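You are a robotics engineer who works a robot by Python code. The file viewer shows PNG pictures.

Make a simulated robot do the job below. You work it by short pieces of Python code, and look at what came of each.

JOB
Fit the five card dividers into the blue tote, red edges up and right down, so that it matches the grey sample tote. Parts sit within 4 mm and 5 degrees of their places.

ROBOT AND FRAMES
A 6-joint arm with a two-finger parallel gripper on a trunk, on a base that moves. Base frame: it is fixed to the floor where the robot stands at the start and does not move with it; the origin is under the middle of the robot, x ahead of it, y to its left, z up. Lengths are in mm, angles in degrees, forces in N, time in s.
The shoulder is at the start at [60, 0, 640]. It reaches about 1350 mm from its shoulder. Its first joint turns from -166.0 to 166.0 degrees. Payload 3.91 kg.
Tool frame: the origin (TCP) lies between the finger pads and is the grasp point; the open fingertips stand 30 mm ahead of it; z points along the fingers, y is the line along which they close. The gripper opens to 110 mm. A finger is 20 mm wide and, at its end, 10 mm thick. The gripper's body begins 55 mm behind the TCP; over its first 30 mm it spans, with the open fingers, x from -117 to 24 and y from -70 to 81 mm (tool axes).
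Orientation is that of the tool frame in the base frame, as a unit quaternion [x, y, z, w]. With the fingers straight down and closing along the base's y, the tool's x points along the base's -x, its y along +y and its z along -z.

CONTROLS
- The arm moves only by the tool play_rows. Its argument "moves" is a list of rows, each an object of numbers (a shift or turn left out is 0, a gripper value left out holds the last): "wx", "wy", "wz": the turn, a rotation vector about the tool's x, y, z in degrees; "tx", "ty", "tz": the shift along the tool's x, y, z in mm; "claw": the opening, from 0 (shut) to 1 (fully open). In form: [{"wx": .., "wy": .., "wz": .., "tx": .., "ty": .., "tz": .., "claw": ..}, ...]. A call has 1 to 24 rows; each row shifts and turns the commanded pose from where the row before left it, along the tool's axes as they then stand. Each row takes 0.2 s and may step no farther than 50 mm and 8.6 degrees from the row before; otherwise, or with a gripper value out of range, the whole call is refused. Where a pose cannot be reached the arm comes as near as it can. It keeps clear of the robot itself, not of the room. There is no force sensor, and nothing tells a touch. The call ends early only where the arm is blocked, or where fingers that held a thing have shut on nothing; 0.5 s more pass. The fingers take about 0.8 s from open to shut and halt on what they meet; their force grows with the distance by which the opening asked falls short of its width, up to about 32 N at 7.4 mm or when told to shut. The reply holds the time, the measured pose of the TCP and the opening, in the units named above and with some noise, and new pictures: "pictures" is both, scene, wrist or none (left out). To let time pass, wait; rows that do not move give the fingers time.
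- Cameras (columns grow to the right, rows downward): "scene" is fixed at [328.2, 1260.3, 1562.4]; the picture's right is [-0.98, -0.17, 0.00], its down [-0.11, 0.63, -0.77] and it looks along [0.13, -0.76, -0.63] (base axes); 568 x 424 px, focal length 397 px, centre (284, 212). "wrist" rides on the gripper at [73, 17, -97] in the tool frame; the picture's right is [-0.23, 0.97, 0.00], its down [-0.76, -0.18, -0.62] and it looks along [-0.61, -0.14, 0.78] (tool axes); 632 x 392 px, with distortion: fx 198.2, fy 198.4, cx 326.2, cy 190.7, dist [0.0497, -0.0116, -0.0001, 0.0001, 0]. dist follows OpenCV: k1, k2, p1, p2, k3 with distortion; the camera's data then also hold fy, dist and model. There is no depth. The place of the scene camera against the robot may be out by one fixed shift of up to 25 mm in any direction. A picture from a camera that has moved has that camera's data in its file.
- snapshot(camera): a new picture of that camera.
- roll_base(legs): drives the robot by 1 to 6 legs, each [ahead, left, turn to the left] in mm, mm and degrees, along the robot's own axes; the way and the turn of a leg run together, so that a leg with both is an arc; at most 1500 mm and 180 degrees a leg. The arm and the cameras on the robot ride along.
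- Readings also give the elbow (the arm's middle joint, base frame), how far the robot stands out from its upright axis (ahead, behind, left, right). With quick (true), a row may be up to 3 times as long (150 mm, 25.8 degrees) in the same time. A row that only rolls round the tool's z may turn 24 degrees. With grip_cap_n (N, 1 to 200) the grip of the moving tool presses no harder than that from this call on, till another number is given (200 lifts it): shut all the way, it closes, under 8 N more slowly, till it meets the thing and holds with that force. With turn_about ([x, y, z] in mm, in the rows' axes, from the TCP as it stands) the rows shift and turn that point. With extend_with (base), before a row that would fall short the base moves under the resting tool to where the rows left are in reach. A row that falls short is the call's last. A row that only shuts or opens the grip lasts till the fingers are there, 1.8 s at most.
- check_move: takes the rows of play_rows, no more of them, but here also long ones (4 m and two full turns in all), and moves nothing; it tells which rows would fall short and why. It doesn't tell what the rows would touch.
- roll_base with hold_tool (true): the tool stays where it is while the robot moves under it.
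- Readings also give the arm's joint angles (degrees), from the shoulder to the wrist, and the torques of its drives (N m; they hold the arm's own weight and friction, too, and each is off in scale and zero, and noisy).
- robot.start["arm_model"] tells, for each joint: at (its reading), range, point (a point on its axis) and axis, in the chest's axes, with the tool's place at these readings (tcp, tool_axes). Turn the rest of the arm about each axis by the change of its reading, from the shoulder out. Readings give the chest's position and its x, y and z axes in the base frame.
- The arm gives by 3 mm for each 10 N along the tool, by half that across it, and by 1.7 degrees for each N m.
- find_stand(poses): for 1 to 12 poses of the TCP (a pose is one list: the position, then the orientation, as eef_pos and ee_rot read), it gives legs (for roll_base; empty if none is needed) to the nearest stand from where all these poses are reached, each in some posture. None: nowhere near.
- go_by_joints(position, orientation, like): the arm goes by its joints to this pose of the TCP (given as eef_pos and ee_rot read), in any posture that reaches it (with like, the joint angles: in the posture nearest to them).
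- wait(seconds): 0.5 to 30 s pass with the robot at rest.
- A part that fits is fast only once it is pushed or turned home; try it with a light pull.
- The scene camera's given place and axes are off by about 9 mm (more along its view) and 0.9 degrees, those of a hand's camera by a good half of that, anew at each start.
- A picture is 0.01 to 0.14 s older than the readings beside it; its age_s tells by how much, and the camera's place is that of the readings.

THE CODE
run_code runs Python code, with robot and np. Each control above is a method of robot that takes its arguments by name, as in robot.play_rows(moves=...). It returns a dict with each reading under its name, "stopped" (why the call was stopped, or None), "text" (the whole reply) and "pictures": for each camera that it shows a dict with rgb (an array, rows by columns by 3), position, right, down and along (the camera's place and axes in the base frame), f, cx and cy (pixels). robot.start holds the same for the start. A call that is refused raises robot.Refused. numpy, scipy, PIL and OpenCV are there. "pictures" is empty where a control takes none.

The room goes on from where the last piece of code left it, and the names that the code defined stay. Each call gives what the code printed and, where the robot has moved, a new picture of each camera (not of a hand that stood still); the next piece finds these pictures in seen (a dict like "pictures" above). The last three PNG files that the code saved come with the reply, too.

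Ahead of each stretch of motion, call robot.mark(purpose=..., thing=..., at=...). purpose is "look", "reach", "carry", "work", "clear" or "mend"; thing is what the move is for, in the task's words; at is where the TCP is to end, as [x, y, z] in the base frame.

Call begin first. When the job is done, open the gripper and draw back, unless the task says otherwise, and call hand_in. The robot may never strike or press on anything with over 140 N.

Request:
begin()

```text
The code runs in /workdir/runs/start0.
clock: 0.0
eef_pos: [617.9, 86.3, 1224.4]
ee_rot: [0.0, 1.0, 0.001, -0.001]
grip_width: 110.1
joint angles: [-8.8, 0.3, 0.0, 73.2, 0.0, 106.4, 8.8]
joint torques: [1.37, -24.27, 0.68, -18.37, 0.36, -0.13, -0.31]
elbow: [111.2, 9.5, 1233.7]
robot x, y, heading: [0.6, 0.5, 0.0]
stands out: [738.0, 305.0, 305.0, 305.0]
chest position: [62.0, 1.4, 639.2]
chest axes: [[1.0, 0.0, -0.0029], [0.0, 1.0, -0.0003], [0.0029, 0.0003, 1.0]]
at 0 s; pictures: scene, wrist
```

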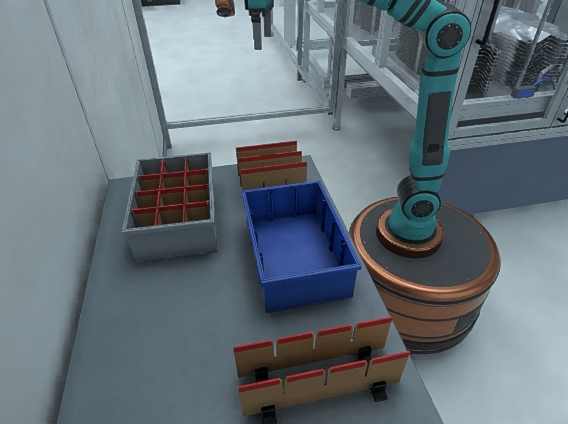

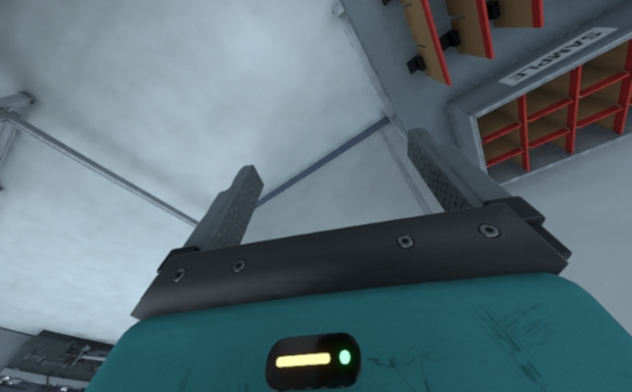

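```python
from PIL import Image
import cv2, json
s=robot.start
print(s.keys())
for k,v in s.items():
    if k not in('pictures',): print(k,v)
for c,p in s['pictures'].items():
    print(c,{k:v for k,v in p.items() if k!='rgb'})
def save(a,name,sc=1,box=None):
    if box: a=a[box[1]:box[3],box[0]:box[2]]
    Image.fromarray(a).resize((a.shape[1]*sc,a.shape[0]*sc),Image.BICUBIC).save(name)
save(s['pictures']['scene']['rgb'],'s0.png',3)
save(s['pictures']['wrist']['rgb'],'w0.png',3)
```

```text
dict_keys(['stopped', 'text', 'clock', 'eef_pos', 'ee_rot', 'grip_width', 'joint angles', 'joint torques', 'elbow', 'robot x, y, heading', 'stands out', 'chest position', 'chest axes', 'pictures', 'arm_model'])
stopped None
text clock: 0.0
eef_pos: [617.9, 86.3, 1224.4]
ee_rot: [0.0, 1.0, 0.001, -0.001]
grip_width: 110.1
joint angles: [-8.8, 0.3, 0.0, 73.2, 0.0, 106.4, 8.8]
joint torques: [1.37, -24.27, 0.68, -18.37, 0.36, -0.13, -0.31]
elbow: [111.2, 9.5, 1233.7]
robot x, y, heading: [0.6, 0.5, 0.0]
stands out: [738.0, 305.0, 305.0, 305.0]
chest position: [62.0, 1.4, 639.2]
chest axes: [[1.0, 0.0, -0.0029], [0.0, 1.0, -0.0003], [0.0029, 0.0003, 1.0]]
clock 0.0
eef_pos [617.9, 86.3, 1224.4]
ee_rot [0.0, 1.0, 0.001, -0.001]
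grip_width 110.1
joint angles [-8.8, 0.3, 0.0, 73.2, 0.0, 106.4, 8.8]
joint torques [1.37, -24.27, 0.68, -18.37, 0.36, -0.13, -0.31]
elbow [111.2, 9.5, 1233.7]
robot x, y, heading [0.6, 0.5, 0.0]
stands out [738.0, 305.0, 305.0, 305.0]
chest position [62.0, 1.4, 639.2]
chest axes [[1.0, 0.0, -0.0029], [0.0, 1.0, -0.0003], [0.0029, 0.0003, 1.0]]
arm_model {'at': [-8.75, 0.28, 0.0, 73.16, -0.02, 106.44, 8.77], 'range': [[-164.0, 164.0], [-84.0, 118.0], [0.0, 0.0], [2.0, 147.0], [-164.0, 164.0], [-115.0, 115.0], [-172.0, 172.0]], 'point': [[-1.4, -0.1, -149.3], [-1.9, -0.2, 0.7], [-1.5, -0.1, 178.5], [45.0, 7.1, 593.4], [197.6, 30.6, 688.1], [549.8, 84.9, 795.1], [550.1, 84.9, 725.2]], 'axis': [[0.0029, 0.0003, -1.0], [-0.1522, 0.9883, -0.0001], [0.0, 0.0, 0.0], [-0.1522, 0.9883, -0.0001], [0.9465, 0.1458, 0.2878], [-0.1521, 0.9884, -0.0004], [0.0049, 0.0004, -1.0]], 'slides': [False, False, False, False, False, False, False], 'tcp': [550.8, 84.9, 590.2], 'tool_axes': [[-1.0, 0.0004, -0.0049], [0.0004, 1.0, 0.0004], [0.0049, 0.0004, -1.0]]}
scene {'position': array([ 328.2, 1260.3, 1562.4]), 'right': array([-0.9848, -0.1735,  0.    ]), 'down': array([-0.1102,  0.6253, -0.7726]), 'along': array([ 0.134 , -0.7608, -0.6349]), 'f': 396.8, 'cx': 284.0, 'cy': 212.0, 'age_s': 0.112}
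wrist {'position': array([ 546. ,  102. , 1323.2]), 'right': array([ 0.2269,  0.9739, -0.0018]), 'down': array([ 0.7624, -0.1766,  0.6225]), 'along': array([ 0.606 , -0.1426, -0.7826]), 'f': 198.2, 'cx': 326.2, 'cy': 190.7, 'fy': 198.4, 'dist': array([ 0.0497, -0.0116, -0.0001,  0.0001,  0.    ]), 'model': 'radial', 'age_s': 0.106}
at 0 s; pictures: s0.png, w0.png
```

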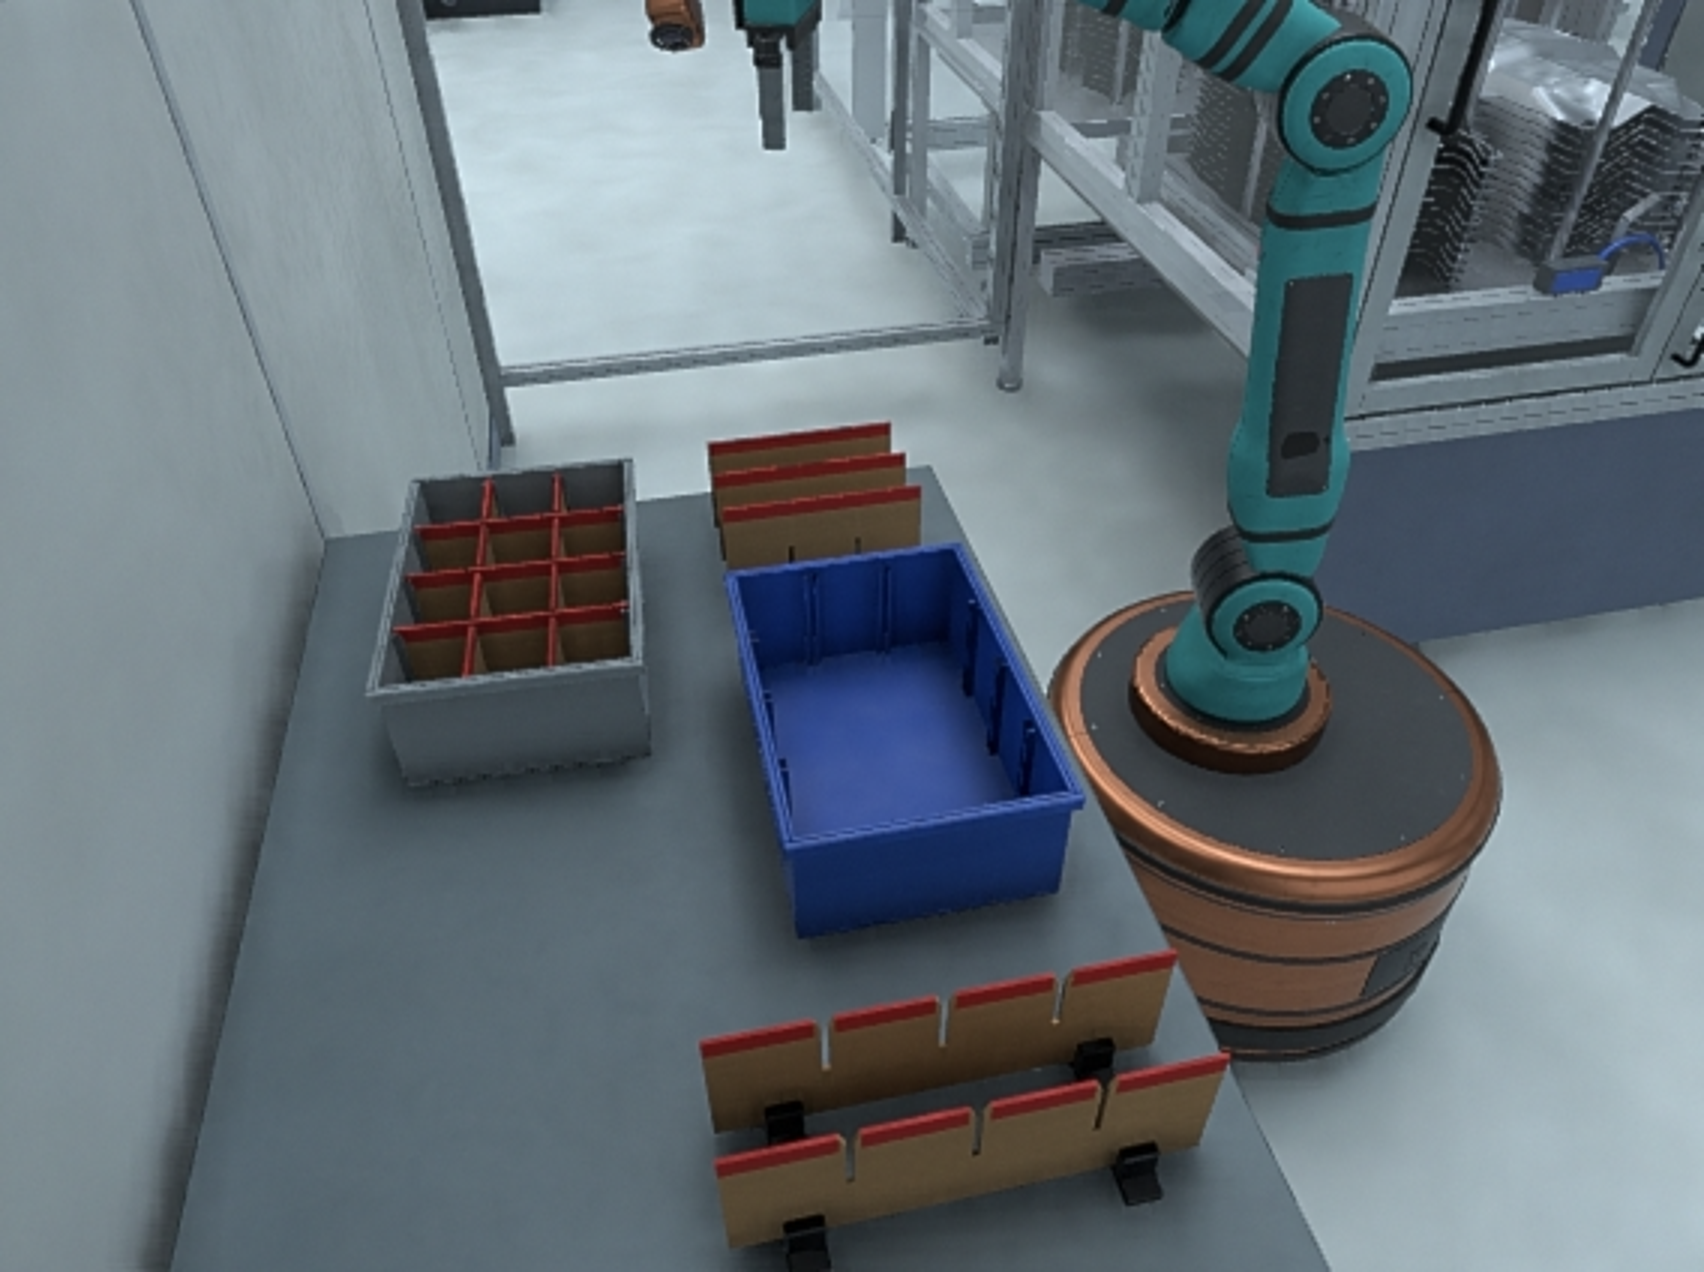

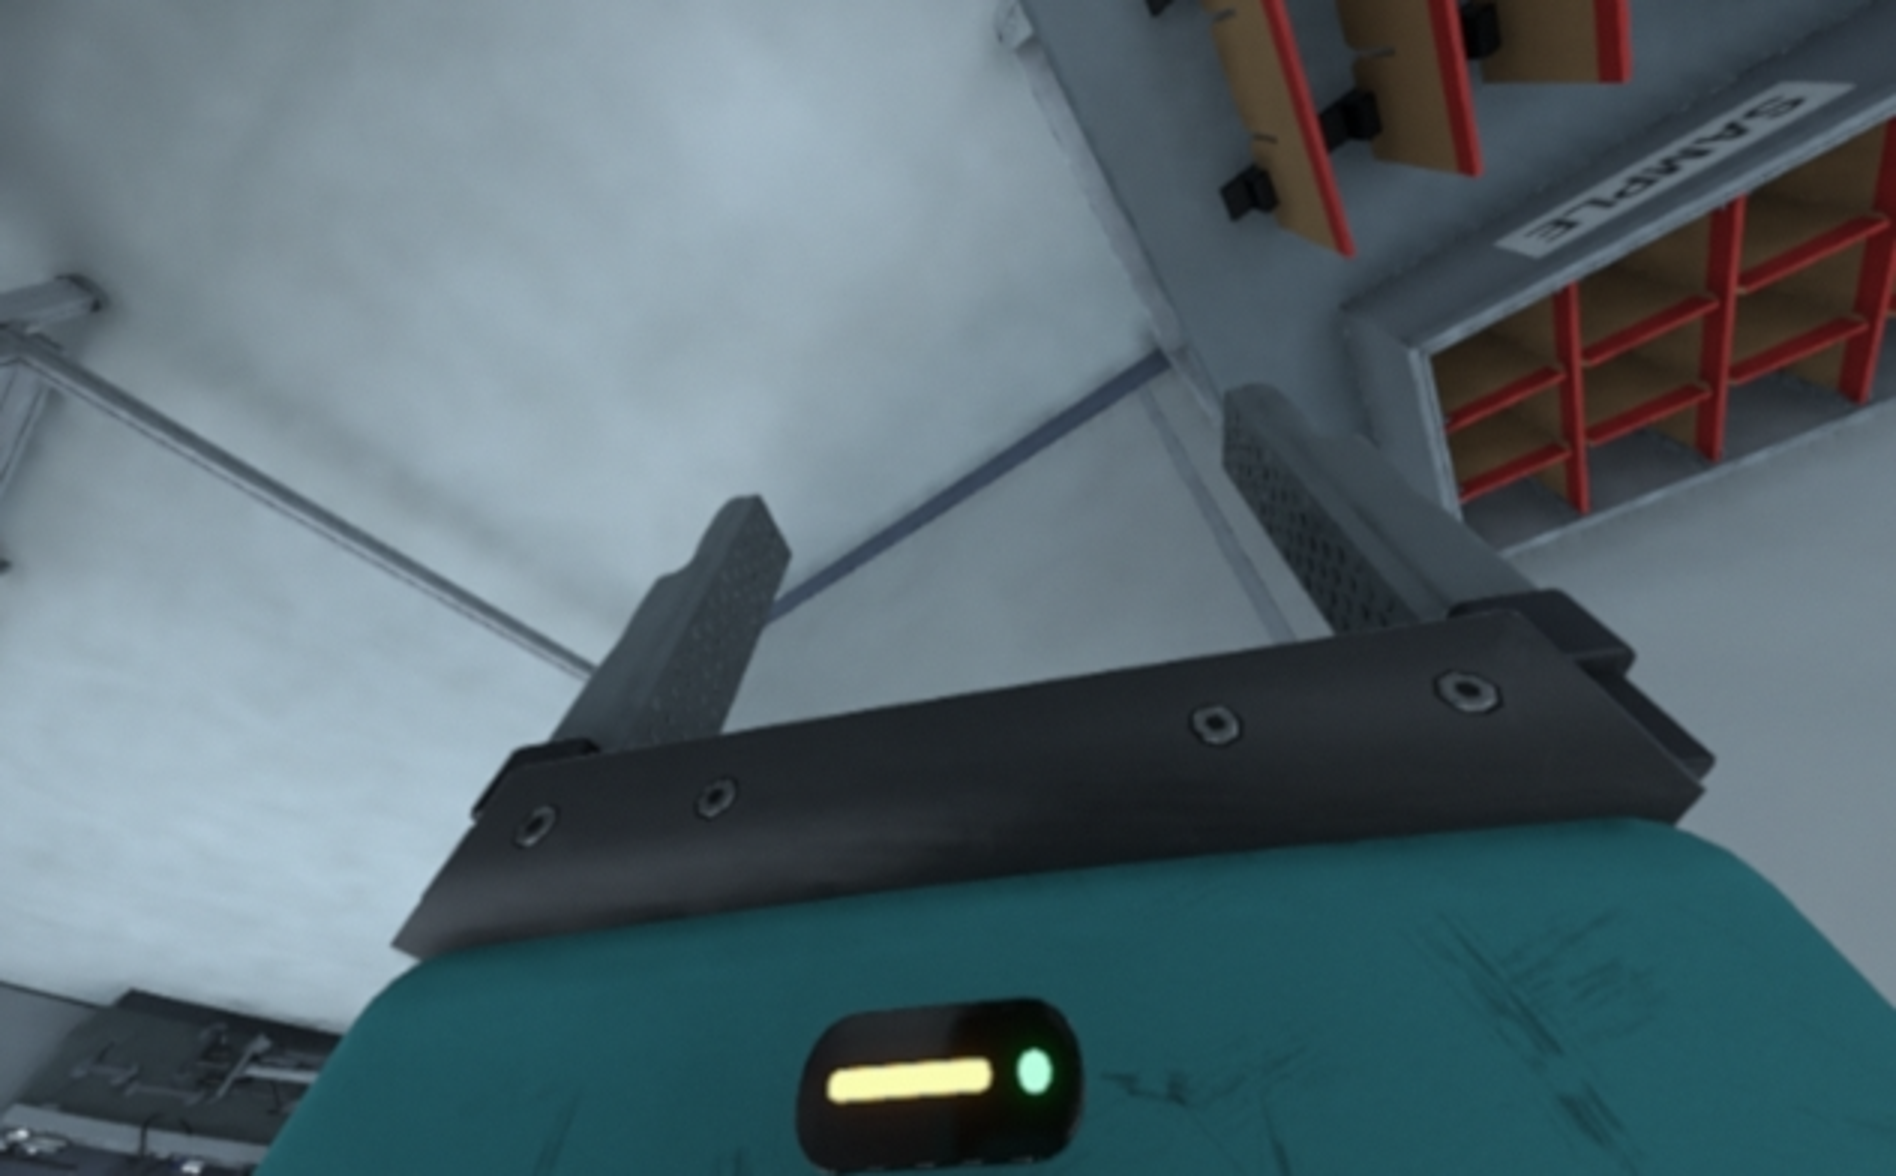

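```python
def snap(cam,n=6):
    ps=[]
    for i in range(n):
        r=robot.snapshot(camera=cam)
        ps.append(r['pictures'][cam])
    p=dict(ps[-1])
    p['rgbf']=np.mean([q['rgb'].astype(np.float32) for q in ps],0)
    p['rgb']=np.clip(p['rgbf']+.5,0,255).astype(np.uint8)
    for k in('position','right','down','along'):
        p[k]=np.mean([q[k] for q in ps],0)
    p['all']=ps
    return p,r
S0,r=snap('scene',10)
print(r['text'])
W0,r=snap('wrist',10)
print(r['text'],r.keys())
print([q['position'] for q in W0['all']])
print(np.std([q['rgb'].astype(float) for q in S0['all']],0).mean())
def zoom(p,box,sc,name,gamma=1.0,pts=None,grid=10):
    a=p['rgbf'] if 'rgbf' in p else p['rgb'].astype(np.float32)
    a=a[box[1]:box[3],box[0]:box[2]]
    a=255*(a/255)**gamma
    a=cv2.resize(a,None,fx=sc,fy=sc,interpolation=cv2.INTER_CUBIC)
    a=np.clip(a,0,255).astype(np.uint8).copy()
    # coordinates: pixel index centres
    for u in range((box[0]//grid+1)*grid,box[2],grid):
        x=int((u-box[0]+.5)*sc); cv2.line(a,(x,0),(x,8),(255,255,0),1); cv2.putText(a,str(u),(x-12,20),0,.38,(255,255,0),1)
    for v in range((box[1]//grid+1)*grid,box[3],grid):
        y=int((v-box[1]+.5)*sc); cv2.line(a,(0,y),(8,y),(255,255,0),1); cv2.putText(a,str(v),(10,y+4),0,.38,(255,255,0),1)
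    if pts is not None:
        for q in pts:
            q=np.array(q,float)
            if q.ndim==1:
                cv2.circle(a,(int((q[0]-box[0]+.5)*sc),int((q[1]-box[1]+.5)*sc)),2,(0,255,0),-1)
            else:
                qq=((q-np.array(box[:2])+.5)*sc-.5)
                if np.abs(qq).max()<1e5: cv2.polylines(a,[np.round(qq*16).astype(np.int32)],False,(0,255,0),1,cv2.LINE_AA,4)
    Image.fromarray(a).save(name)
zoom(S0,(225,170,375,320),8,'a.png',.7)
zoom(S0,(220,305,420,424),8,'b.png',.8)
zoom(S0,(115,130,320,270),8,'c.png',.8)
```

```text
taken
taken dict_keys(['stopped', 'text', 'taken', 'pictures'])
[array([ 546. ,  102. , 1323.2]), array([ 546. ,  102. , 1323.2]), array([ 546. ,  102. , 1323.2]), array([ 546. ,  102. , 1323.2]), array([ 546. ,  102. , 1323.2]), array([ 546. ,  102. , 1323.2]), array([ 546. ,  102. , 1323.2]), array([ 546. ,  102. , 1323.2]), array([ 546. ,  102. , 1323.2]), array([ 546. ,  102. , 1323.2])]
0.7320127952715152
at 0 s; pictures: a.png, b.png, c.png
```

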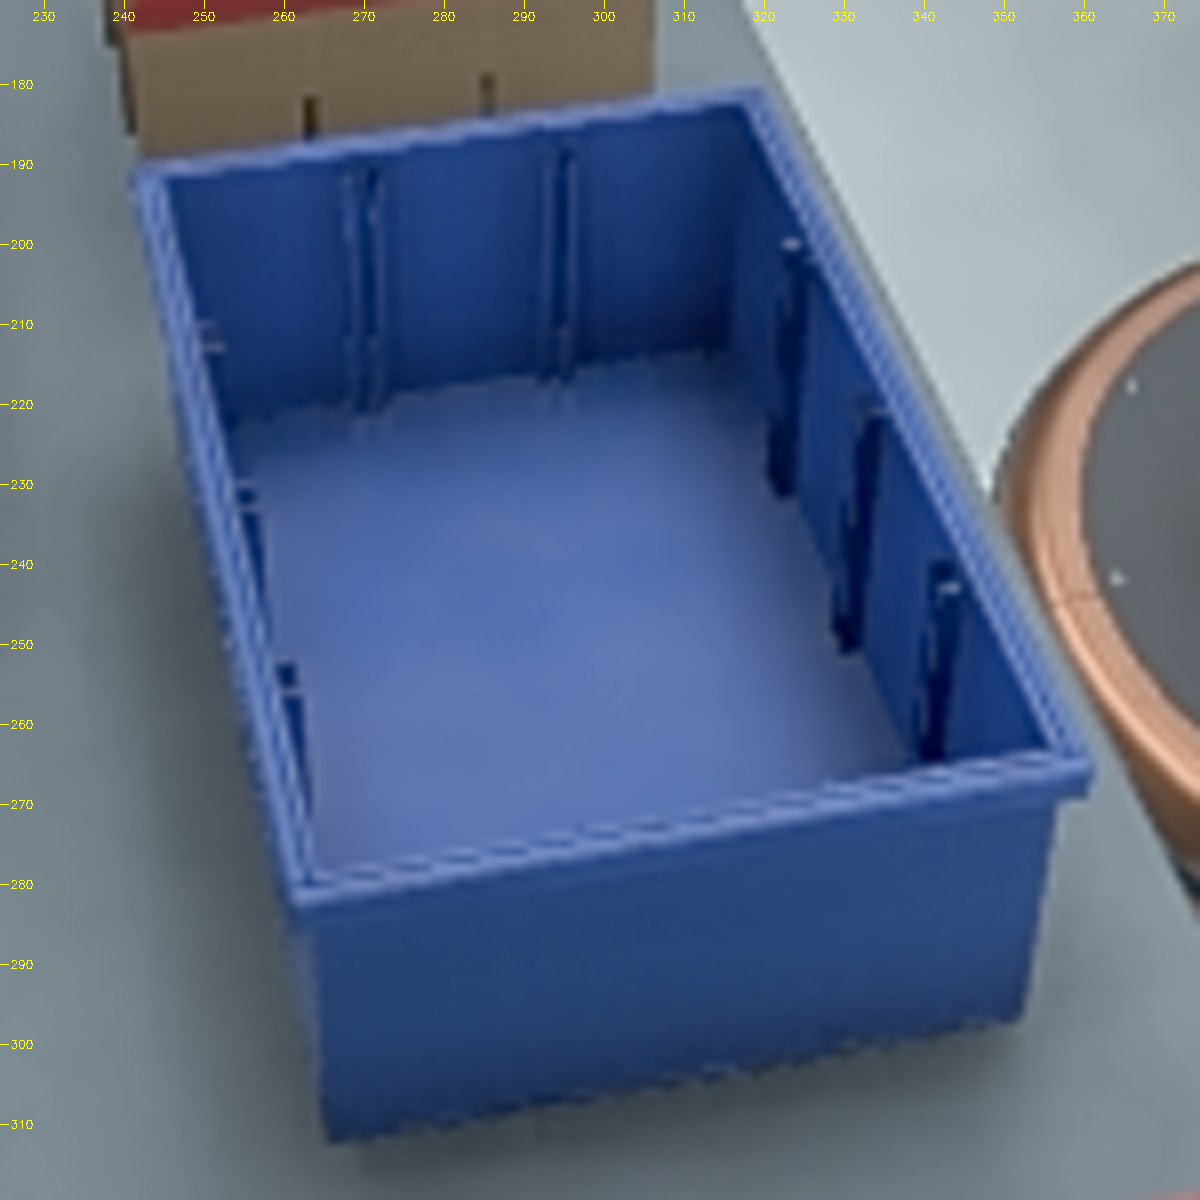

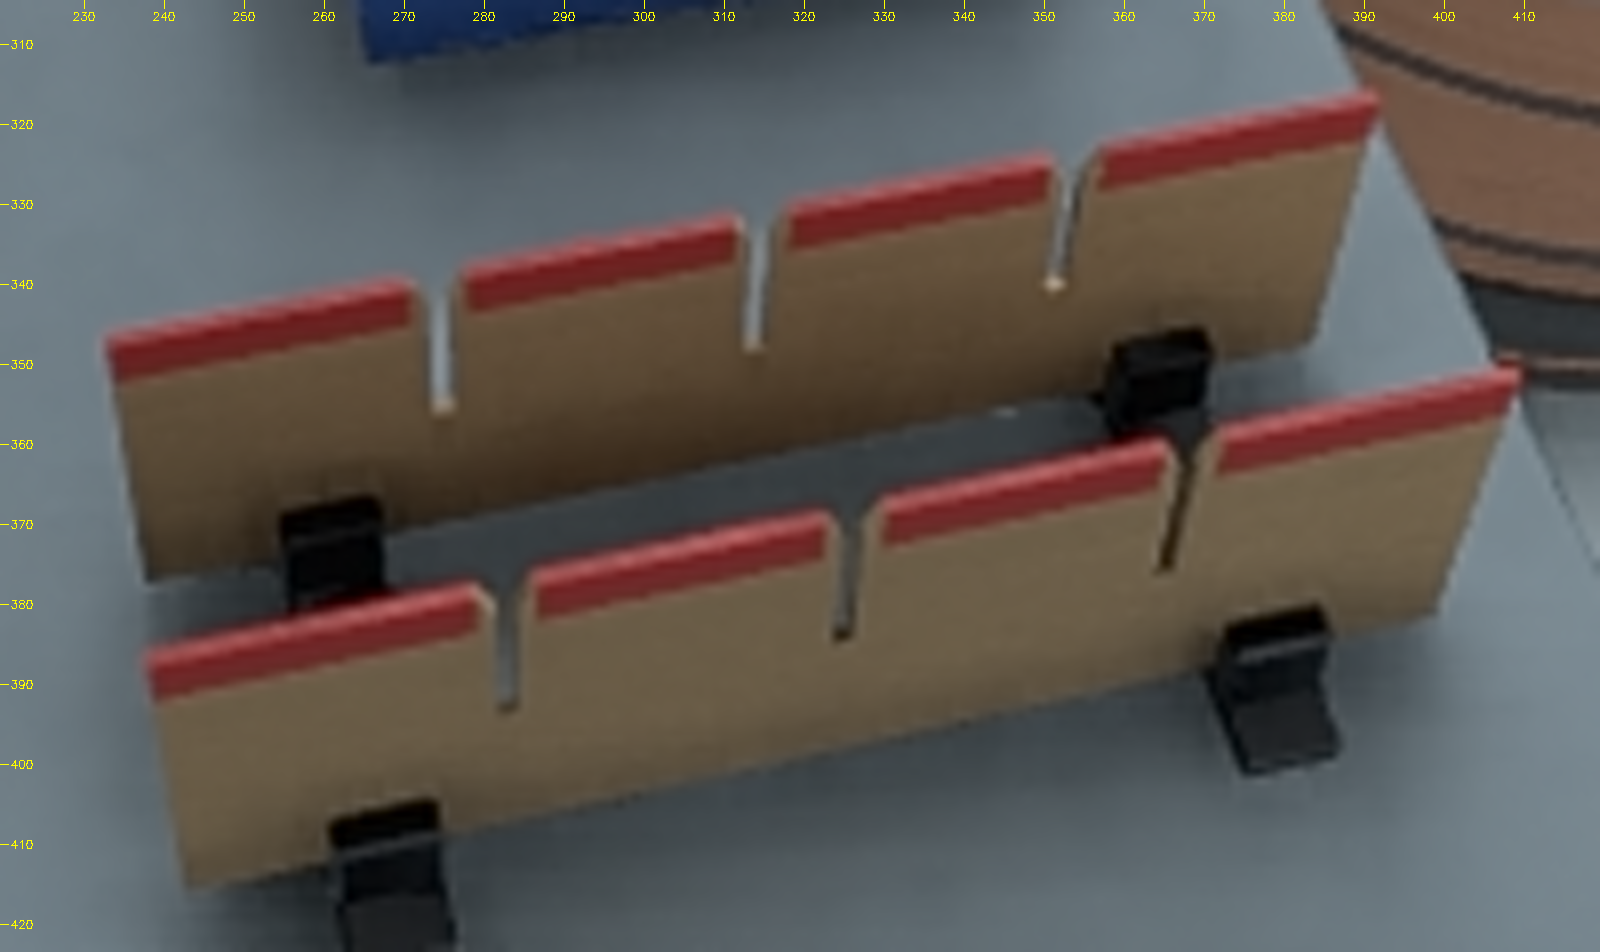

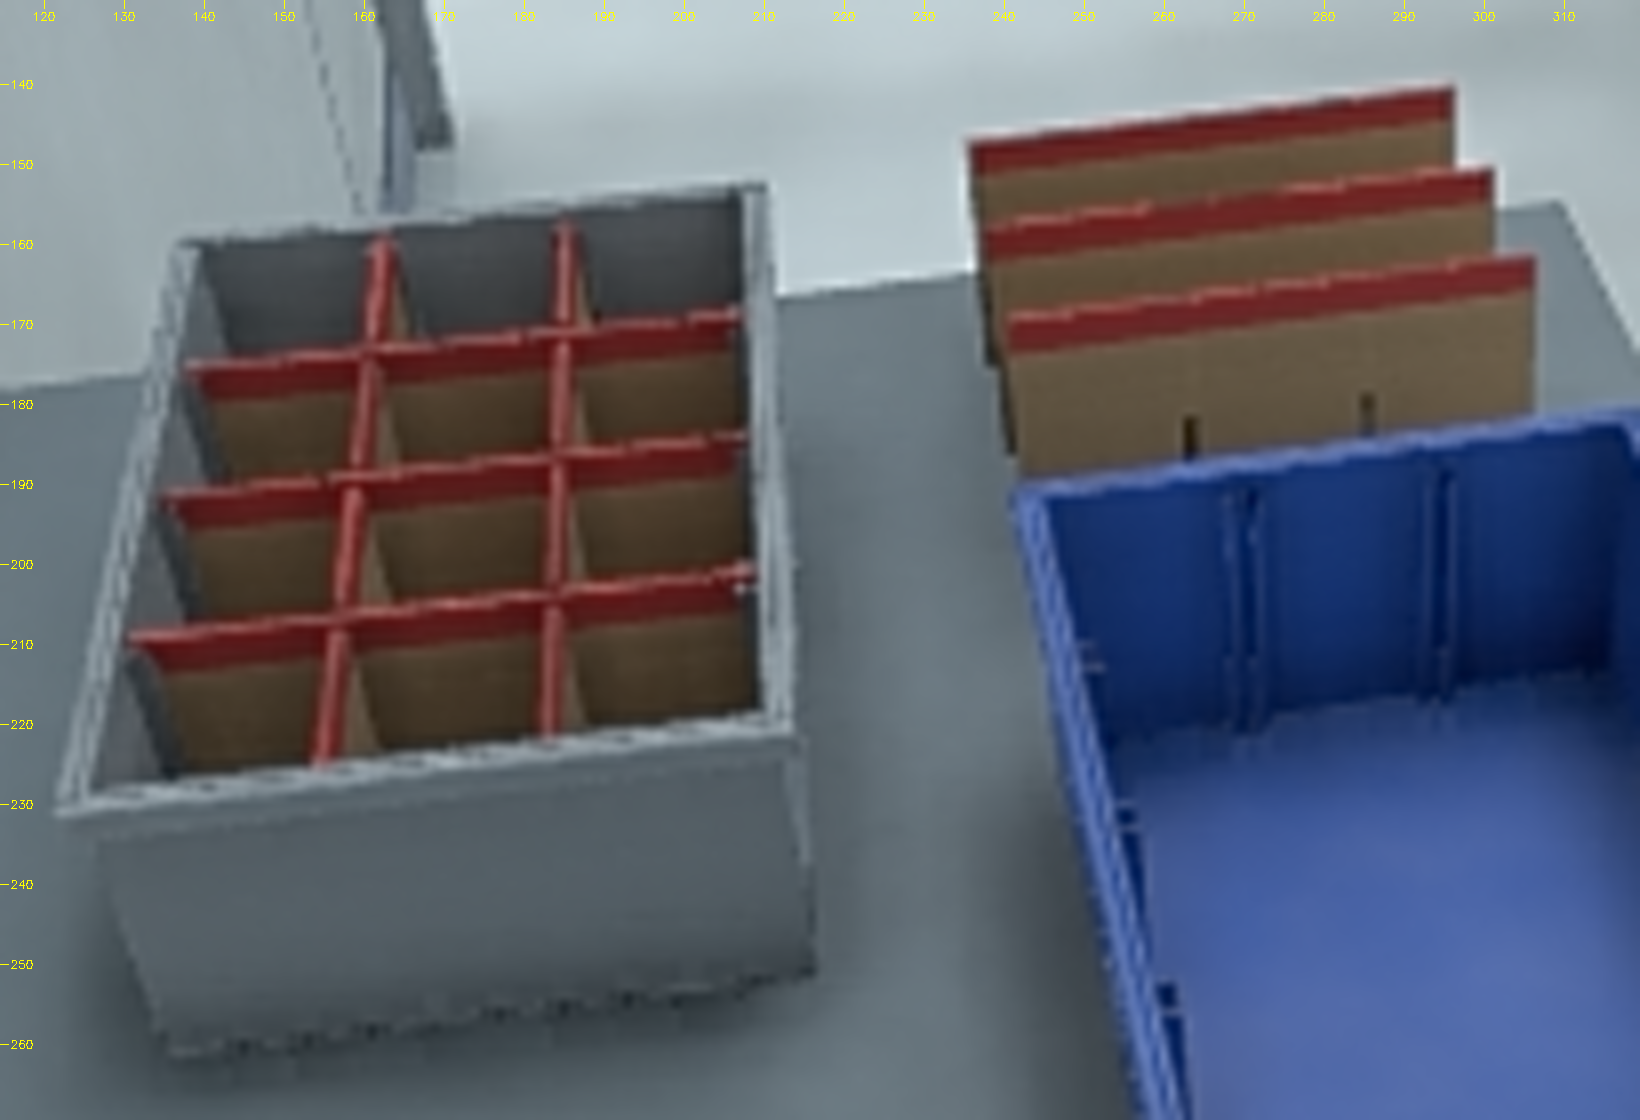

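```python
zoom(W0,(380,0,632,190),7,'a.png',.7)
zoom(W0,(170,110,530,270),5,'b.png',.7)
```

```text
at 0 s; pictures: a.png, b.png
```

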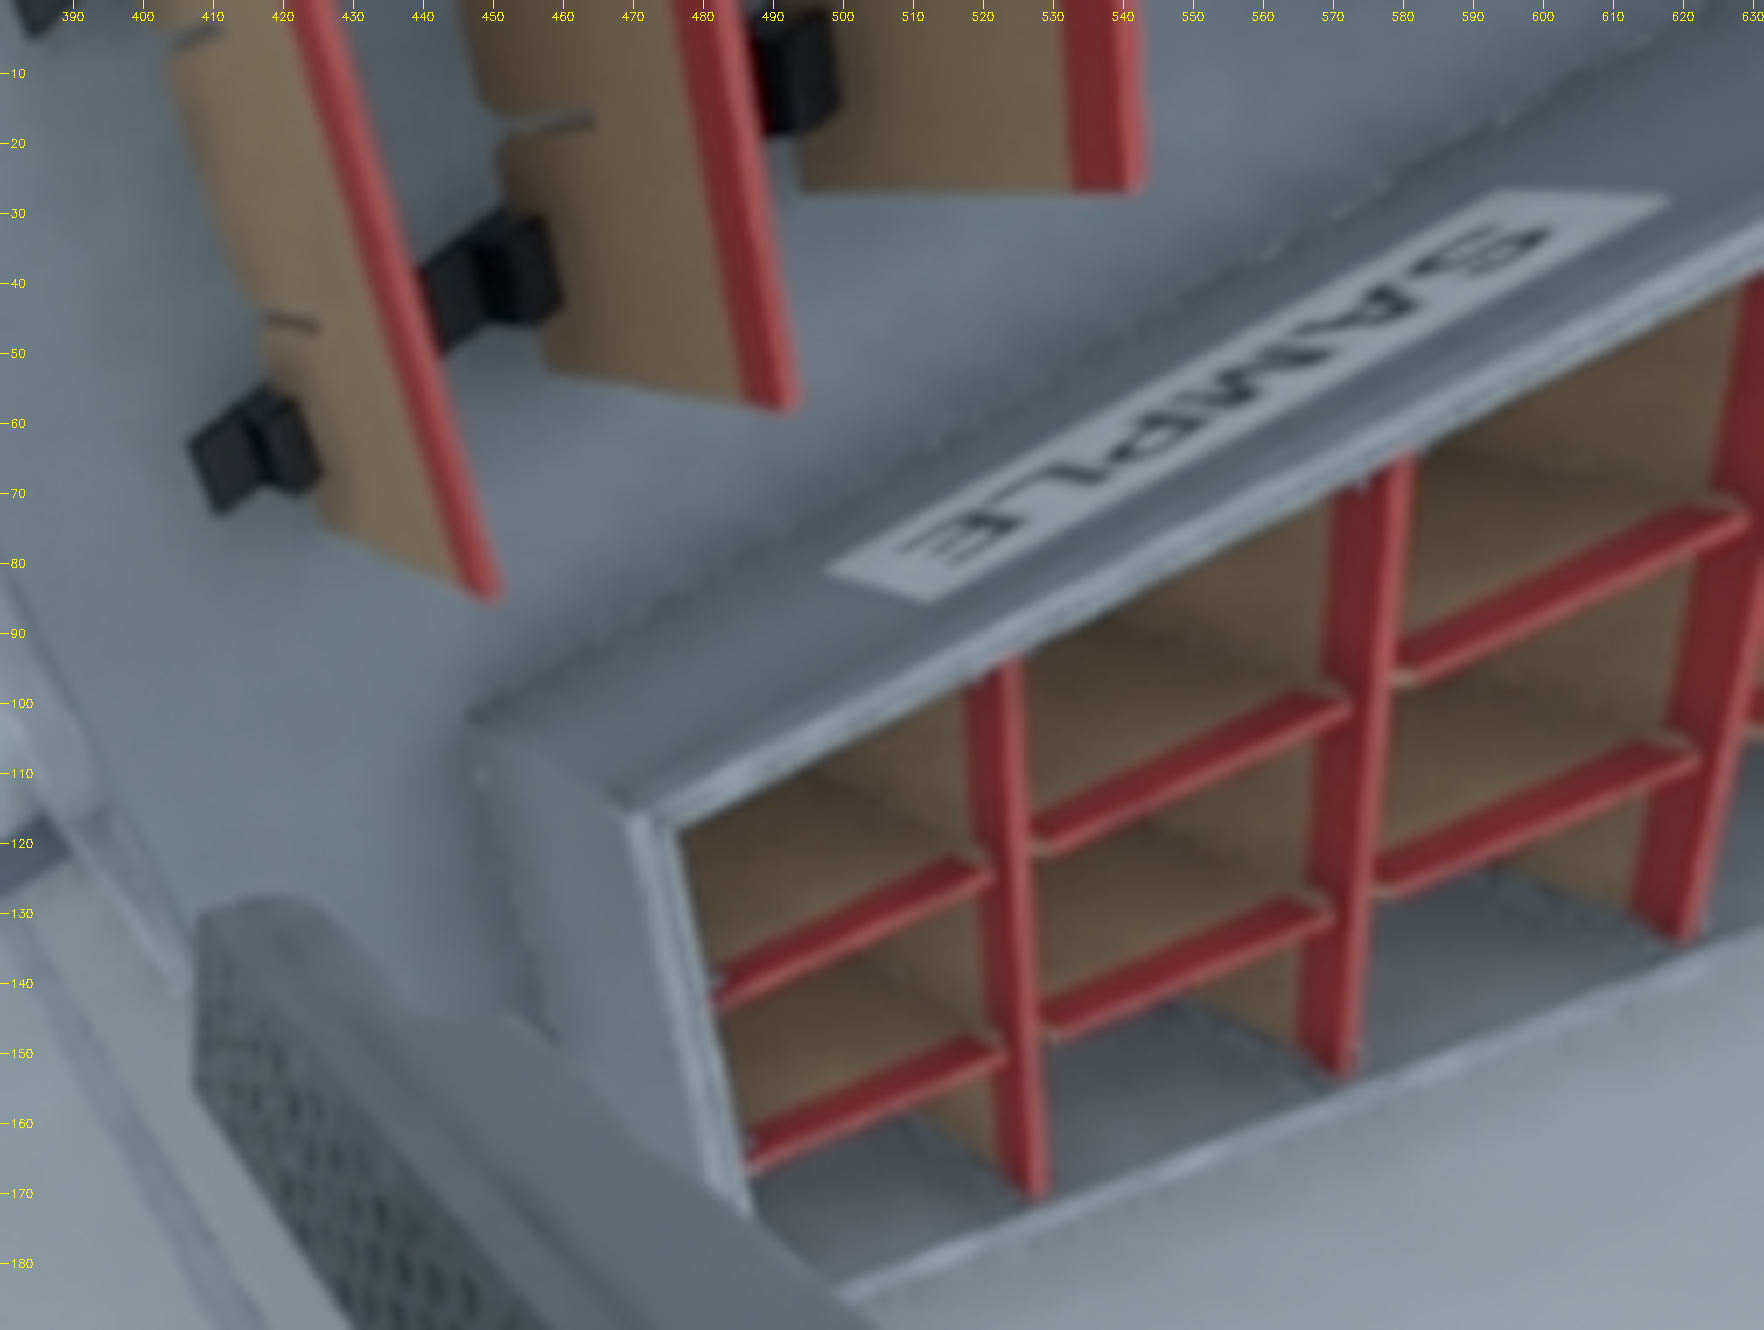

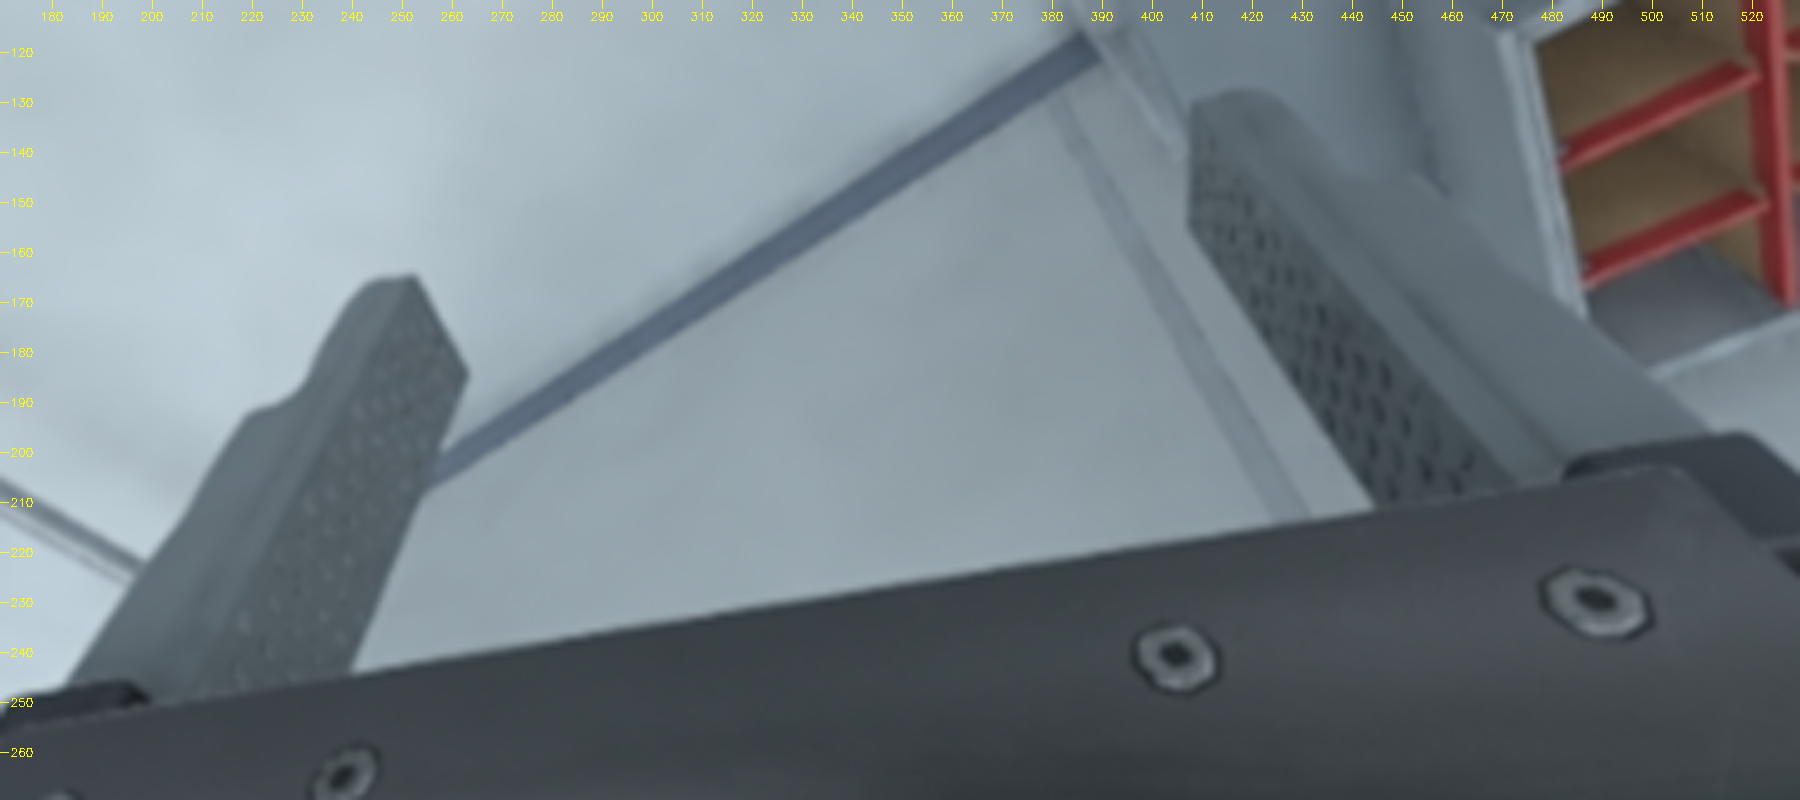

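```python
from scipy.spatial.transform import Rotation as Rot, Slerp
from scipy.optimize import least_squares
np.set_printoptions(precision=2,suppress=True,linewidth=160)
def camR(p):
    M=np.array([p['right'],p['down'],p['along']]).T
    U,_,Vt=np.linalg.svd(M); return U@Vt
def proj(p,X):
    X=np.array(X,float); c=(X-p['position'])@camR(p)
    x=c[...,0]/c[...,2]; y=c[...,1]/c[...,2]
    if 'dist' in p:
        k1,k2,p1,p2,k3=p['dist']; r2=x*x+y*y; d=1+k1*r2+k2*r2**2+k3*r2**3
        x,y=x*d+2*p1*x*y+p2*(r2+2*x*x), y*d+p1*(r2+2*y*y)+2*p2*x*y
    return np.stack([p['f']*x+p['cx']-.5,p.get('fy',p['f'])*y+p['cy']-.5],-1)
def ray(p,uv):
    x=(uv[0]+.5-p['cx'])/p['f']; y=(uv[1]+.5-p['cy'])/p.get('fy',p['f'])
    if 'dist' in p:
        k1,k2,p1,p2,k3=p['dist']; x0,y0=x,y
        for i in range(40):
            r2=x*x+y*y; d=1+k1*r2+k2*r2**2
            x,y=(x0-2*p1*x*y-p2*(r2+2*x*x))/d,(y0-p1*(r2+2*y*y)-2*p2*x*y)/d
    v=camR(p)@np.array([x,y,1]); return v/np.linalg.norm(v)
def onz(p,uv,z):
    d=ray(p,uv); return p['position']+d*(z-p['position'][2])/d[2]
def tri(obs):
    A=np.zeros((3,3));b=np.zeros(3)
    for p,uv in obs:
        d=ray(p,uv);M=np.eye(3)-np.outer(d,d);A+=M;b+=M@p['position']
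    X=np.linalg.solve(A,b)
    return X,[proj(p,X)-uv for p,uv in obs]
for n,a,b in [('s3 top',(235.6,147.2),(450.5,85)),('s2',(237.6,158),(493,58.2)),('s1',(240.4,169),(542,26.8)),('sample corner',(210.2,152.5),(469,116)),
  ('x',(184.8,171),(524.8,123)),('x',(161,173.3),(526.8,149)),('x',(184.3,186.5),(577,98.5)),('x',(158.8,189),(574.3,128.7)),('x',(157,207),(626,106))]:
    print(n,*tri([(S0,a),(W0,b)]))
R0=Rot.from_quat(s['ee_rot']).as_matrix();P0=np.array(s['eef_pos'])
for y in(-55,55):
  for x in(-10,10):
    print(x,y,proj(W0,P0+R0@[x,y,30]),proj(S0,P0+R0@[x,y,30]))
zoom(S0,(205,0,290,60),12,'a.png',.7)
```

```text
s3 top [651.85 275.62 967.74] [array([-2.26, -0.79]), array([-0.48, -4.8 ])]
s2 [630.84 330.11 965.6 ] [array([-2.21, -0.68]), array([-0.14, -5.03])]
s1 [608.46 383.34 965.05] [array([-2.24, -0.6 ]), array([ 0.26, -5.5 ])]
sample corner [714.05 315.27 966.05] [array([-1.28, -0.63]), array([-0.31, -2.38])]
x [753.6  413.88 961.73] [array([-1.05, -0.58]), array([-0.25, -1.8 ])]
x [811.67 436.36 961.94] [array([-0.72, -0.47]), array([-0.23, -1.14])]
x [729.46 481.04 960.16] [array([-1.05, -0.53]), array([-0.16, -1.84])]
x [788.47 503.43 960.16] [array([-0.57, -0.34]), array([-0.15, -0.89])]
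x [764.81 570.3  957.1 ] [array([-0.71, -0.39]), array([-0.15, -1.13])]
-10 -55 [263.69 183.5 ] [256.63  41.79]
10 -55 [252.34 162.43] [263.04  42.12]
-10 55 [404.65 156.06] [247.89  53.34]
10 55 [405.26 129.77] [254.77  53.73]
at 0 s; pictures: a.png
```

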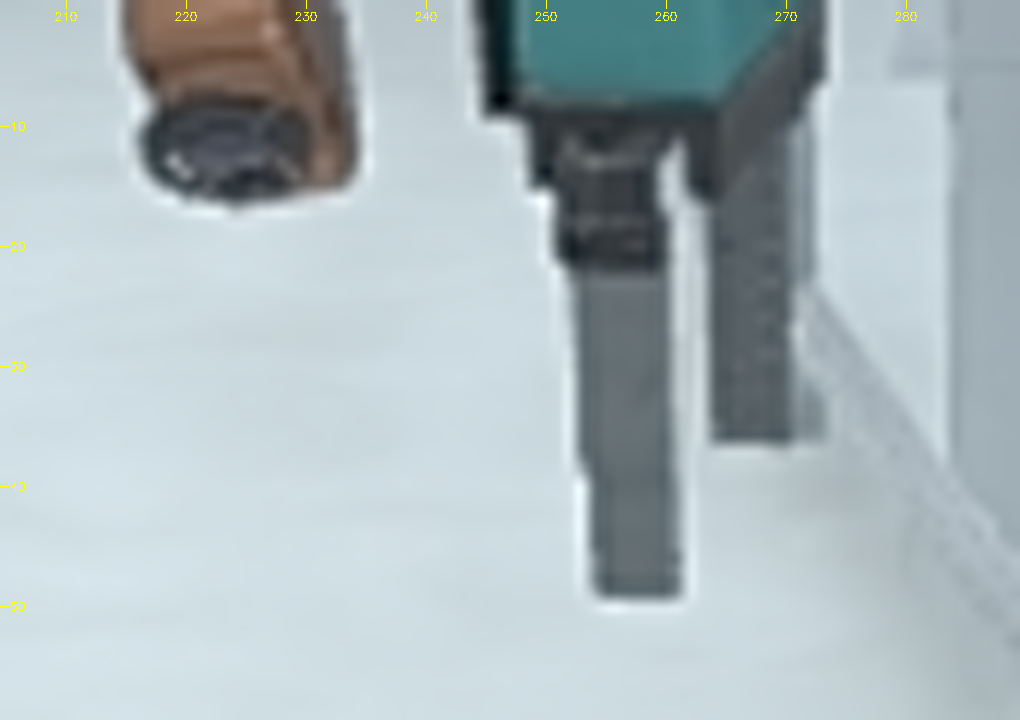

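```python
def adj(p,d):
    q=dict(p); q['position']=p['position']+d[:3]
    M=Rot.from_rotvec(np.radians(d[3:6])).as_matrix()@camR(p)
    q['right'],q['down'],q['along']=M.T; return q
pairs=[((235.6,147.2),(450.5,85)),((237.6,158),(493,58.2)),((240.4,169),(542,26.8)),((210.2,152.5),(469,116)),
  ((184.8,171),(524.8,123)),((161,173.3),(526.8,149)),((184.3,186.5),(577,98.5)),((158.8,189),(574.3,128.7)),((157,207),(626,106))]
def res(d):
    S=adj(S0,d[:6]);W=adj(W0,d[6:12]);r=[];Xs=[]
    for a,b in pairs:
        X,e=tri([(S,a),(W,b)]);r+=list(np.ravel(e)/.4);Xs.append(X)
    Xs=np.array(Xs); r+=list((Xs[:3,2]-Xs[:3,2].mean())/.7)+list((Xs[4:,2]-Xs[4:,2].mean())/.7)
    for t,uv in [((-10,-55,30),(263.7,36.2)),((10,-55,30),(270.3,36.4)),((-10,62,30),(253.8,49.3)),((10,62,30),(261.3,49.5))]:
        r+=list((proj(S,P0+R0@t)-uv)/.6)
    for t,uv in [((-10,-55,30),(263.5,184.3)),((10,-55,30),(252.6,164.2)),((-10,55,30),(407,155)),((10,55,30),(407.7,129.8))]:
        r+=list((proj(W,P0+R0@t)-uv)/1)
    r+=list(d[:3]/15)+list(d[3:6]/.6)+list(d[6:9]/3.5)+list(d[9:]/.35)
    return np.array(r)
o=least_squares(res,np.zeros(12));print(o.x,o.cost);print(o.fun)
S=adj(S0,o.x[:6]);W=adj(W0,o.x[6:])
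for a,b in pairs: print(tri([(S,a),(W,b)])[0])
zt=tri([(S,pairs[1][0]),(W,pairs[1][1])])[0][2]
def below(p,X,uv):
    d=ray(p,uv);t=np.dot((X-p['position'])[:2],d[:2])/np.dot(d[:2],d[:2]);return p['position']+t*d
for n,a,b in [('s3',(235.6,147.2),(296.2,140.3)),('s2',(237.6,158),(301.2,150.4)),('s1',(240.4,169),(306.4,161.4)),('L1',(232.7,347),(392,316)),('L2',(237.6,386.3),(410,350.5)),
   ('tote far',(241,190.5),(320,180.3)),('tote near',(261,283),(361,265.5)),('samp far',(136.5,159.7),(210.2,152.3)),('samp near',(121.3,231.3),(214,221.3))]:
    A=onz(S,a,zt);B=onz(S,b,zt);print(n,A,B,(A+B)/2,np.linalg.norm(A-B),np.degrees(np.arctan2(*(A-B)[1::-1])))
print(below(S,onz(S,(237.6,386.8),zt),(243,415.5)),below(S,onz(S,(410,351),zt),(399,381)),below(S,onz(S,(232.7,347.5),zt),(237.8,377.2)))
print(below(S,onz(S,(263,281),zt),(265.5,312.5)))
```

```text
[  9.95 -10.52 -11.39   0.32  -0.04   0.63   0.43  -1.67  -1.64   0.41  -0.01  -0.18] 8.48878959157211
[-0.51 -0.18 -0.12 -1.02 -0.17 -0.05 -0.02 -0.37 -0.01 -0.    0.   -0.02  0.51  0.25  0.13  0.9  -0.   -0.   -0.   -0.   -0.2  -0.13 -0.06 -0.3   0.15  0.08
  0.03  0.25  0.29  0.18  0.08  0.44 -0.   -0.   -0.   -0.   -0.26 -0.68  0.94 -0.09  0.56  0.36  0.56 -1.39 -0.11  0.45 -0.24  0.69  0.79 -0.81 -0.01 -0.47
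  0.63  0.34 -0.02 -0.79 -0.26  0.98 -0.24 -0.42  0.66 -0.7  -0.76  0.54 -0.07  1.05  0.12 -0.48 -0.47  1.16 -0.03 -0.53]
[663.09 283.34 956.24]
[641.04 338.89 955.95]
[617.82 392.76 957.08]
[725.72 323.84 955.06]
[764.16 423.72 953.22]
[822.53 446.07 953.68]
[738.71 491.36 953.53]
[797.89 513.57 953.68]
[773.04 580.42 952.31]
s3 [662.55 283.16 955.95] [495.2  211.48 955.95] [578.87 247.32 955.95] 182.05498669232287 23.186511879177207
s2 [640.82 338.97 955.95] [471.75 266.18 955.95] [556.29 302.57 955.95] 184.07592547174542 23.29174160172591
s1 [618.35 391.12 955.95] [448.8  321.38 955.95] [533.58 356.25 955.95] 183.32903493211097 22.357833501710502
L1 [489.23 908.14 955.95] [227.49 797.08 955.95] [358.36 852.61 955.95] 284.32946876354714 22.992442253065825
L2 [463.05 971.26 955.95] [199.82 860.71 955.95] [331.44 915.98 955.95] 285.49541535861687 22.78168413443027
tote far [591.07 484.53 955.95] [401.45 404.52 955.95] [496.26 444.53 955.95] 205.81414915927795 22.877570727104807
tote near [474.04 766.07 955.95] [286.17 685.   955.95] [380.11 725.53 955.95] 204.61196868455156 23.34135349021036
samp far [915.63 398.7  955.95] [726.24 323.75 955.95] [820.94 361.23 955.95] 203.67762404158245 21.59058777388382
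samp near [811.89 679.06 955.95] [620.49 609.32 955.95] [716.19 644.19 955.95] 203.71087551234012 20.019586519398985
[461.42 971.39 855.29] [199.68 861.71 856.5 ] [488.02 908.61 857.23]
[469.67 760.04 855.08]
at 0 s; pictures: none, as the robot has not moved
```

```python
def Rpsi(psi): return Rot.from_euler('z',psi,degrees=True).as_matrix()@np.diag([-1.,1,-1])
def psi_of(R): return np.degrees(np.arctan2(-R[1,0],-R[0,0]))
def tilt(R): return np.degrees(Rot.from_matrix(Rpsi(psi_of(R)).T@R).as_rotvec())[:2]
Rc0=R0.T@camR(W0); tc0=np.array([73,17,-97.])
print(Rc0.round(4).tolist(), R0.T@(W0['position']-P0))
def vcam(P,R):
    q=dict(W0);q['position']=P+R@tc0;q['right'],q['down'],q['along']=(R@Rc0).T;return q
tote=np.array([[591,484.5,956],[401.5,404.5,956],[286,685,956],[474,766,956]])
L=np.array([[489,908,956],[227,797,956],[463,971,956],[200,861,956]])
Sh=np.array([[662,283,956],[495,211,956],[618,391,956],[449,321,956]])
for P,ps in [((500,330,1170),15),((400,560,1110),23),((385,680,1080),23),((358,852,1040),23)]:
    q=vcam(np.array(P,float),Rpsi(ps));print(P,'\n',proj(q,tote).round().tolist(),proj(q,L).round().tolist(),proj(q,Sh).round().tolist())
def q_(R): return Rot.from_matrix(R).as_quat().tolist()
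print(robot.find_stand(poses=[[358,852,950]+q_(Rpsi(23)),[331,916,1100]+q_(Rpsi(23)),[331,916,950]+q_(Rpsi(23)),[410,573,950]+q_(Rpsi(113)),[467,597,1100]+q_(Rpsi(113)),[579,247,950]+q_(Rpsi(23)),[533,356,950]+q_(Rpsi(23))])['text'])
```

```text
[[-0.2269, -0.7612, -0.6075], [0.9739, -0.1753, -0.1442], [0.0032, -0.6244, 0.7811]] [ 72.1   15.9  -98.62]
(500, 330, 1170) 
 [[413.0, 156.0], [396.0, 2.0], [602.0, -33.0], [650.0, 84.0]] [[721.0, 103.0], [-1895.0, 1756.0], [744.0, 94.0], [-9538.0, 6665.0]] [[300.0, 185.0], [242.0, 89.0], [357.0, 167.0], [321.0, 52.0]]
(400, 560, 1110) 
 [[266.0, 212.0], [189.0, 84.0], [486.0, 1.0], [450.0, 182.0]] [[528.0, 201.0], [652.0, -56.0], [578.0, 194.0], [677.0, -33.0]] [[153.0, 226.0], [43.0, 133.0], [212.0, 216.0], [124.0, 113.0]]
(385, 680, 1080) 
 [[184.0, 223.0], [41.0, 82.0], [355.0, -10.0], [375.0, 191.0]] [[462.0, 211.0], [546.0, -95.0], [514.0, 204.0], [639.0, -103.0]] [[64.0, 238.0], [-77.0, 141.0], [125.0, 228.0], [-16.0, 116.0]]
(358, 852, 1040) 
 [[40.0, 243.0], [-65.0, 118.0], [76.0, -29.0], [243.0, 209.0]] [[350.0, 229.0], [262.0, -143.0], [401.0, 222.0], [406.0, -196.0]] [[-66.0, 255.0], [134.0, 179.0], [-19.0, 247.0], [-26.0, 153.0]]
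legs: [[75.0, 300.0, 0.0]]
at 0 s; pictures: scene, wrist
```

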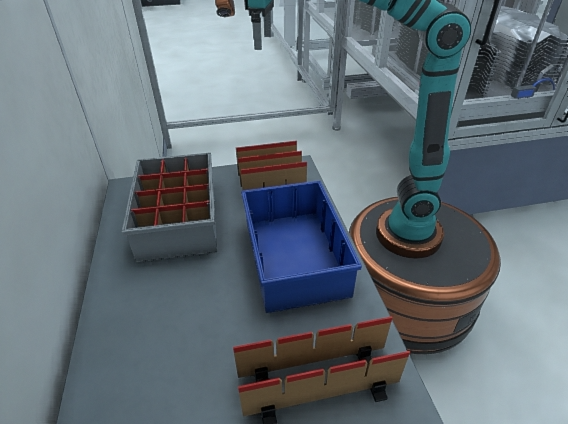

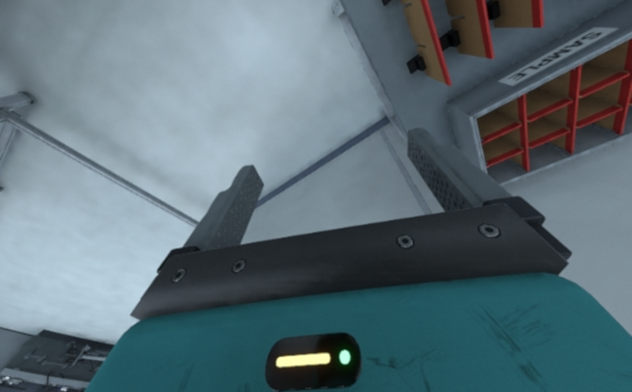

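```python
print(robot.find_stand(poses=[[358,852,950]+q_(Rpsi(23)),[358,852,1070]+q_(Rpsi(23)),[331,916,1015]+q_(Rpsi(23)),[331,916,945]+q_(Rpsi(23)),[410,573,945]+q_(Rpsi(113)),[467,597,1100]+q_(Rpsi(113)),[579,247,945]+q_(Rpsi(23)),[533,356,945]+q_(Rpsi(23))])['text'])
CP=P0.copy();CR=R0.copy();CL=1.0
def mkrows(poses,P=None,R=None):
    P=CP if P is None else P;R=CR if R is None else R;rows=[]
    for Pn,Rn,c in poses:
        t=R.T@(Pn-P);w=np.degrees(Rot.from_matrix(R.T@Rn).as_rotvec())
        row=dict(tx=t[0],ty=t[1],tz=t[2],wx=w[0],wy=w[1],wz=w[2]);row={k:float(v) for k,v in row.items()}
        if c is not None: row['claw']=float(c)
        rows.append(row);P,R=Pn,Rn
    return rows
A=lambda *a:np.array(a,float)
print(robot.check_move(moves=mkrows([(A(500,330,1170),Rpsi(15),None),(A(400,560,1110),Rpsi(23),None),(A(358,852,1040),Rpsi(23),None),(A(358,852,945),Rpsi(23),None),(A(358,852,1070),Rpsi(23),None),(A(467,597,1070),Rpsi(113),None),(A(467,597,945),Rpsi(113),None),(A(331,916,1015),Rpsi(23),None),(A(331,916,945),Rpsi(23),None)]))['text'])
```

```text
legs: [[75.0, 225.0, 0.0]]
every row is in reach
at 0 s; pictures: scene, wrist
```

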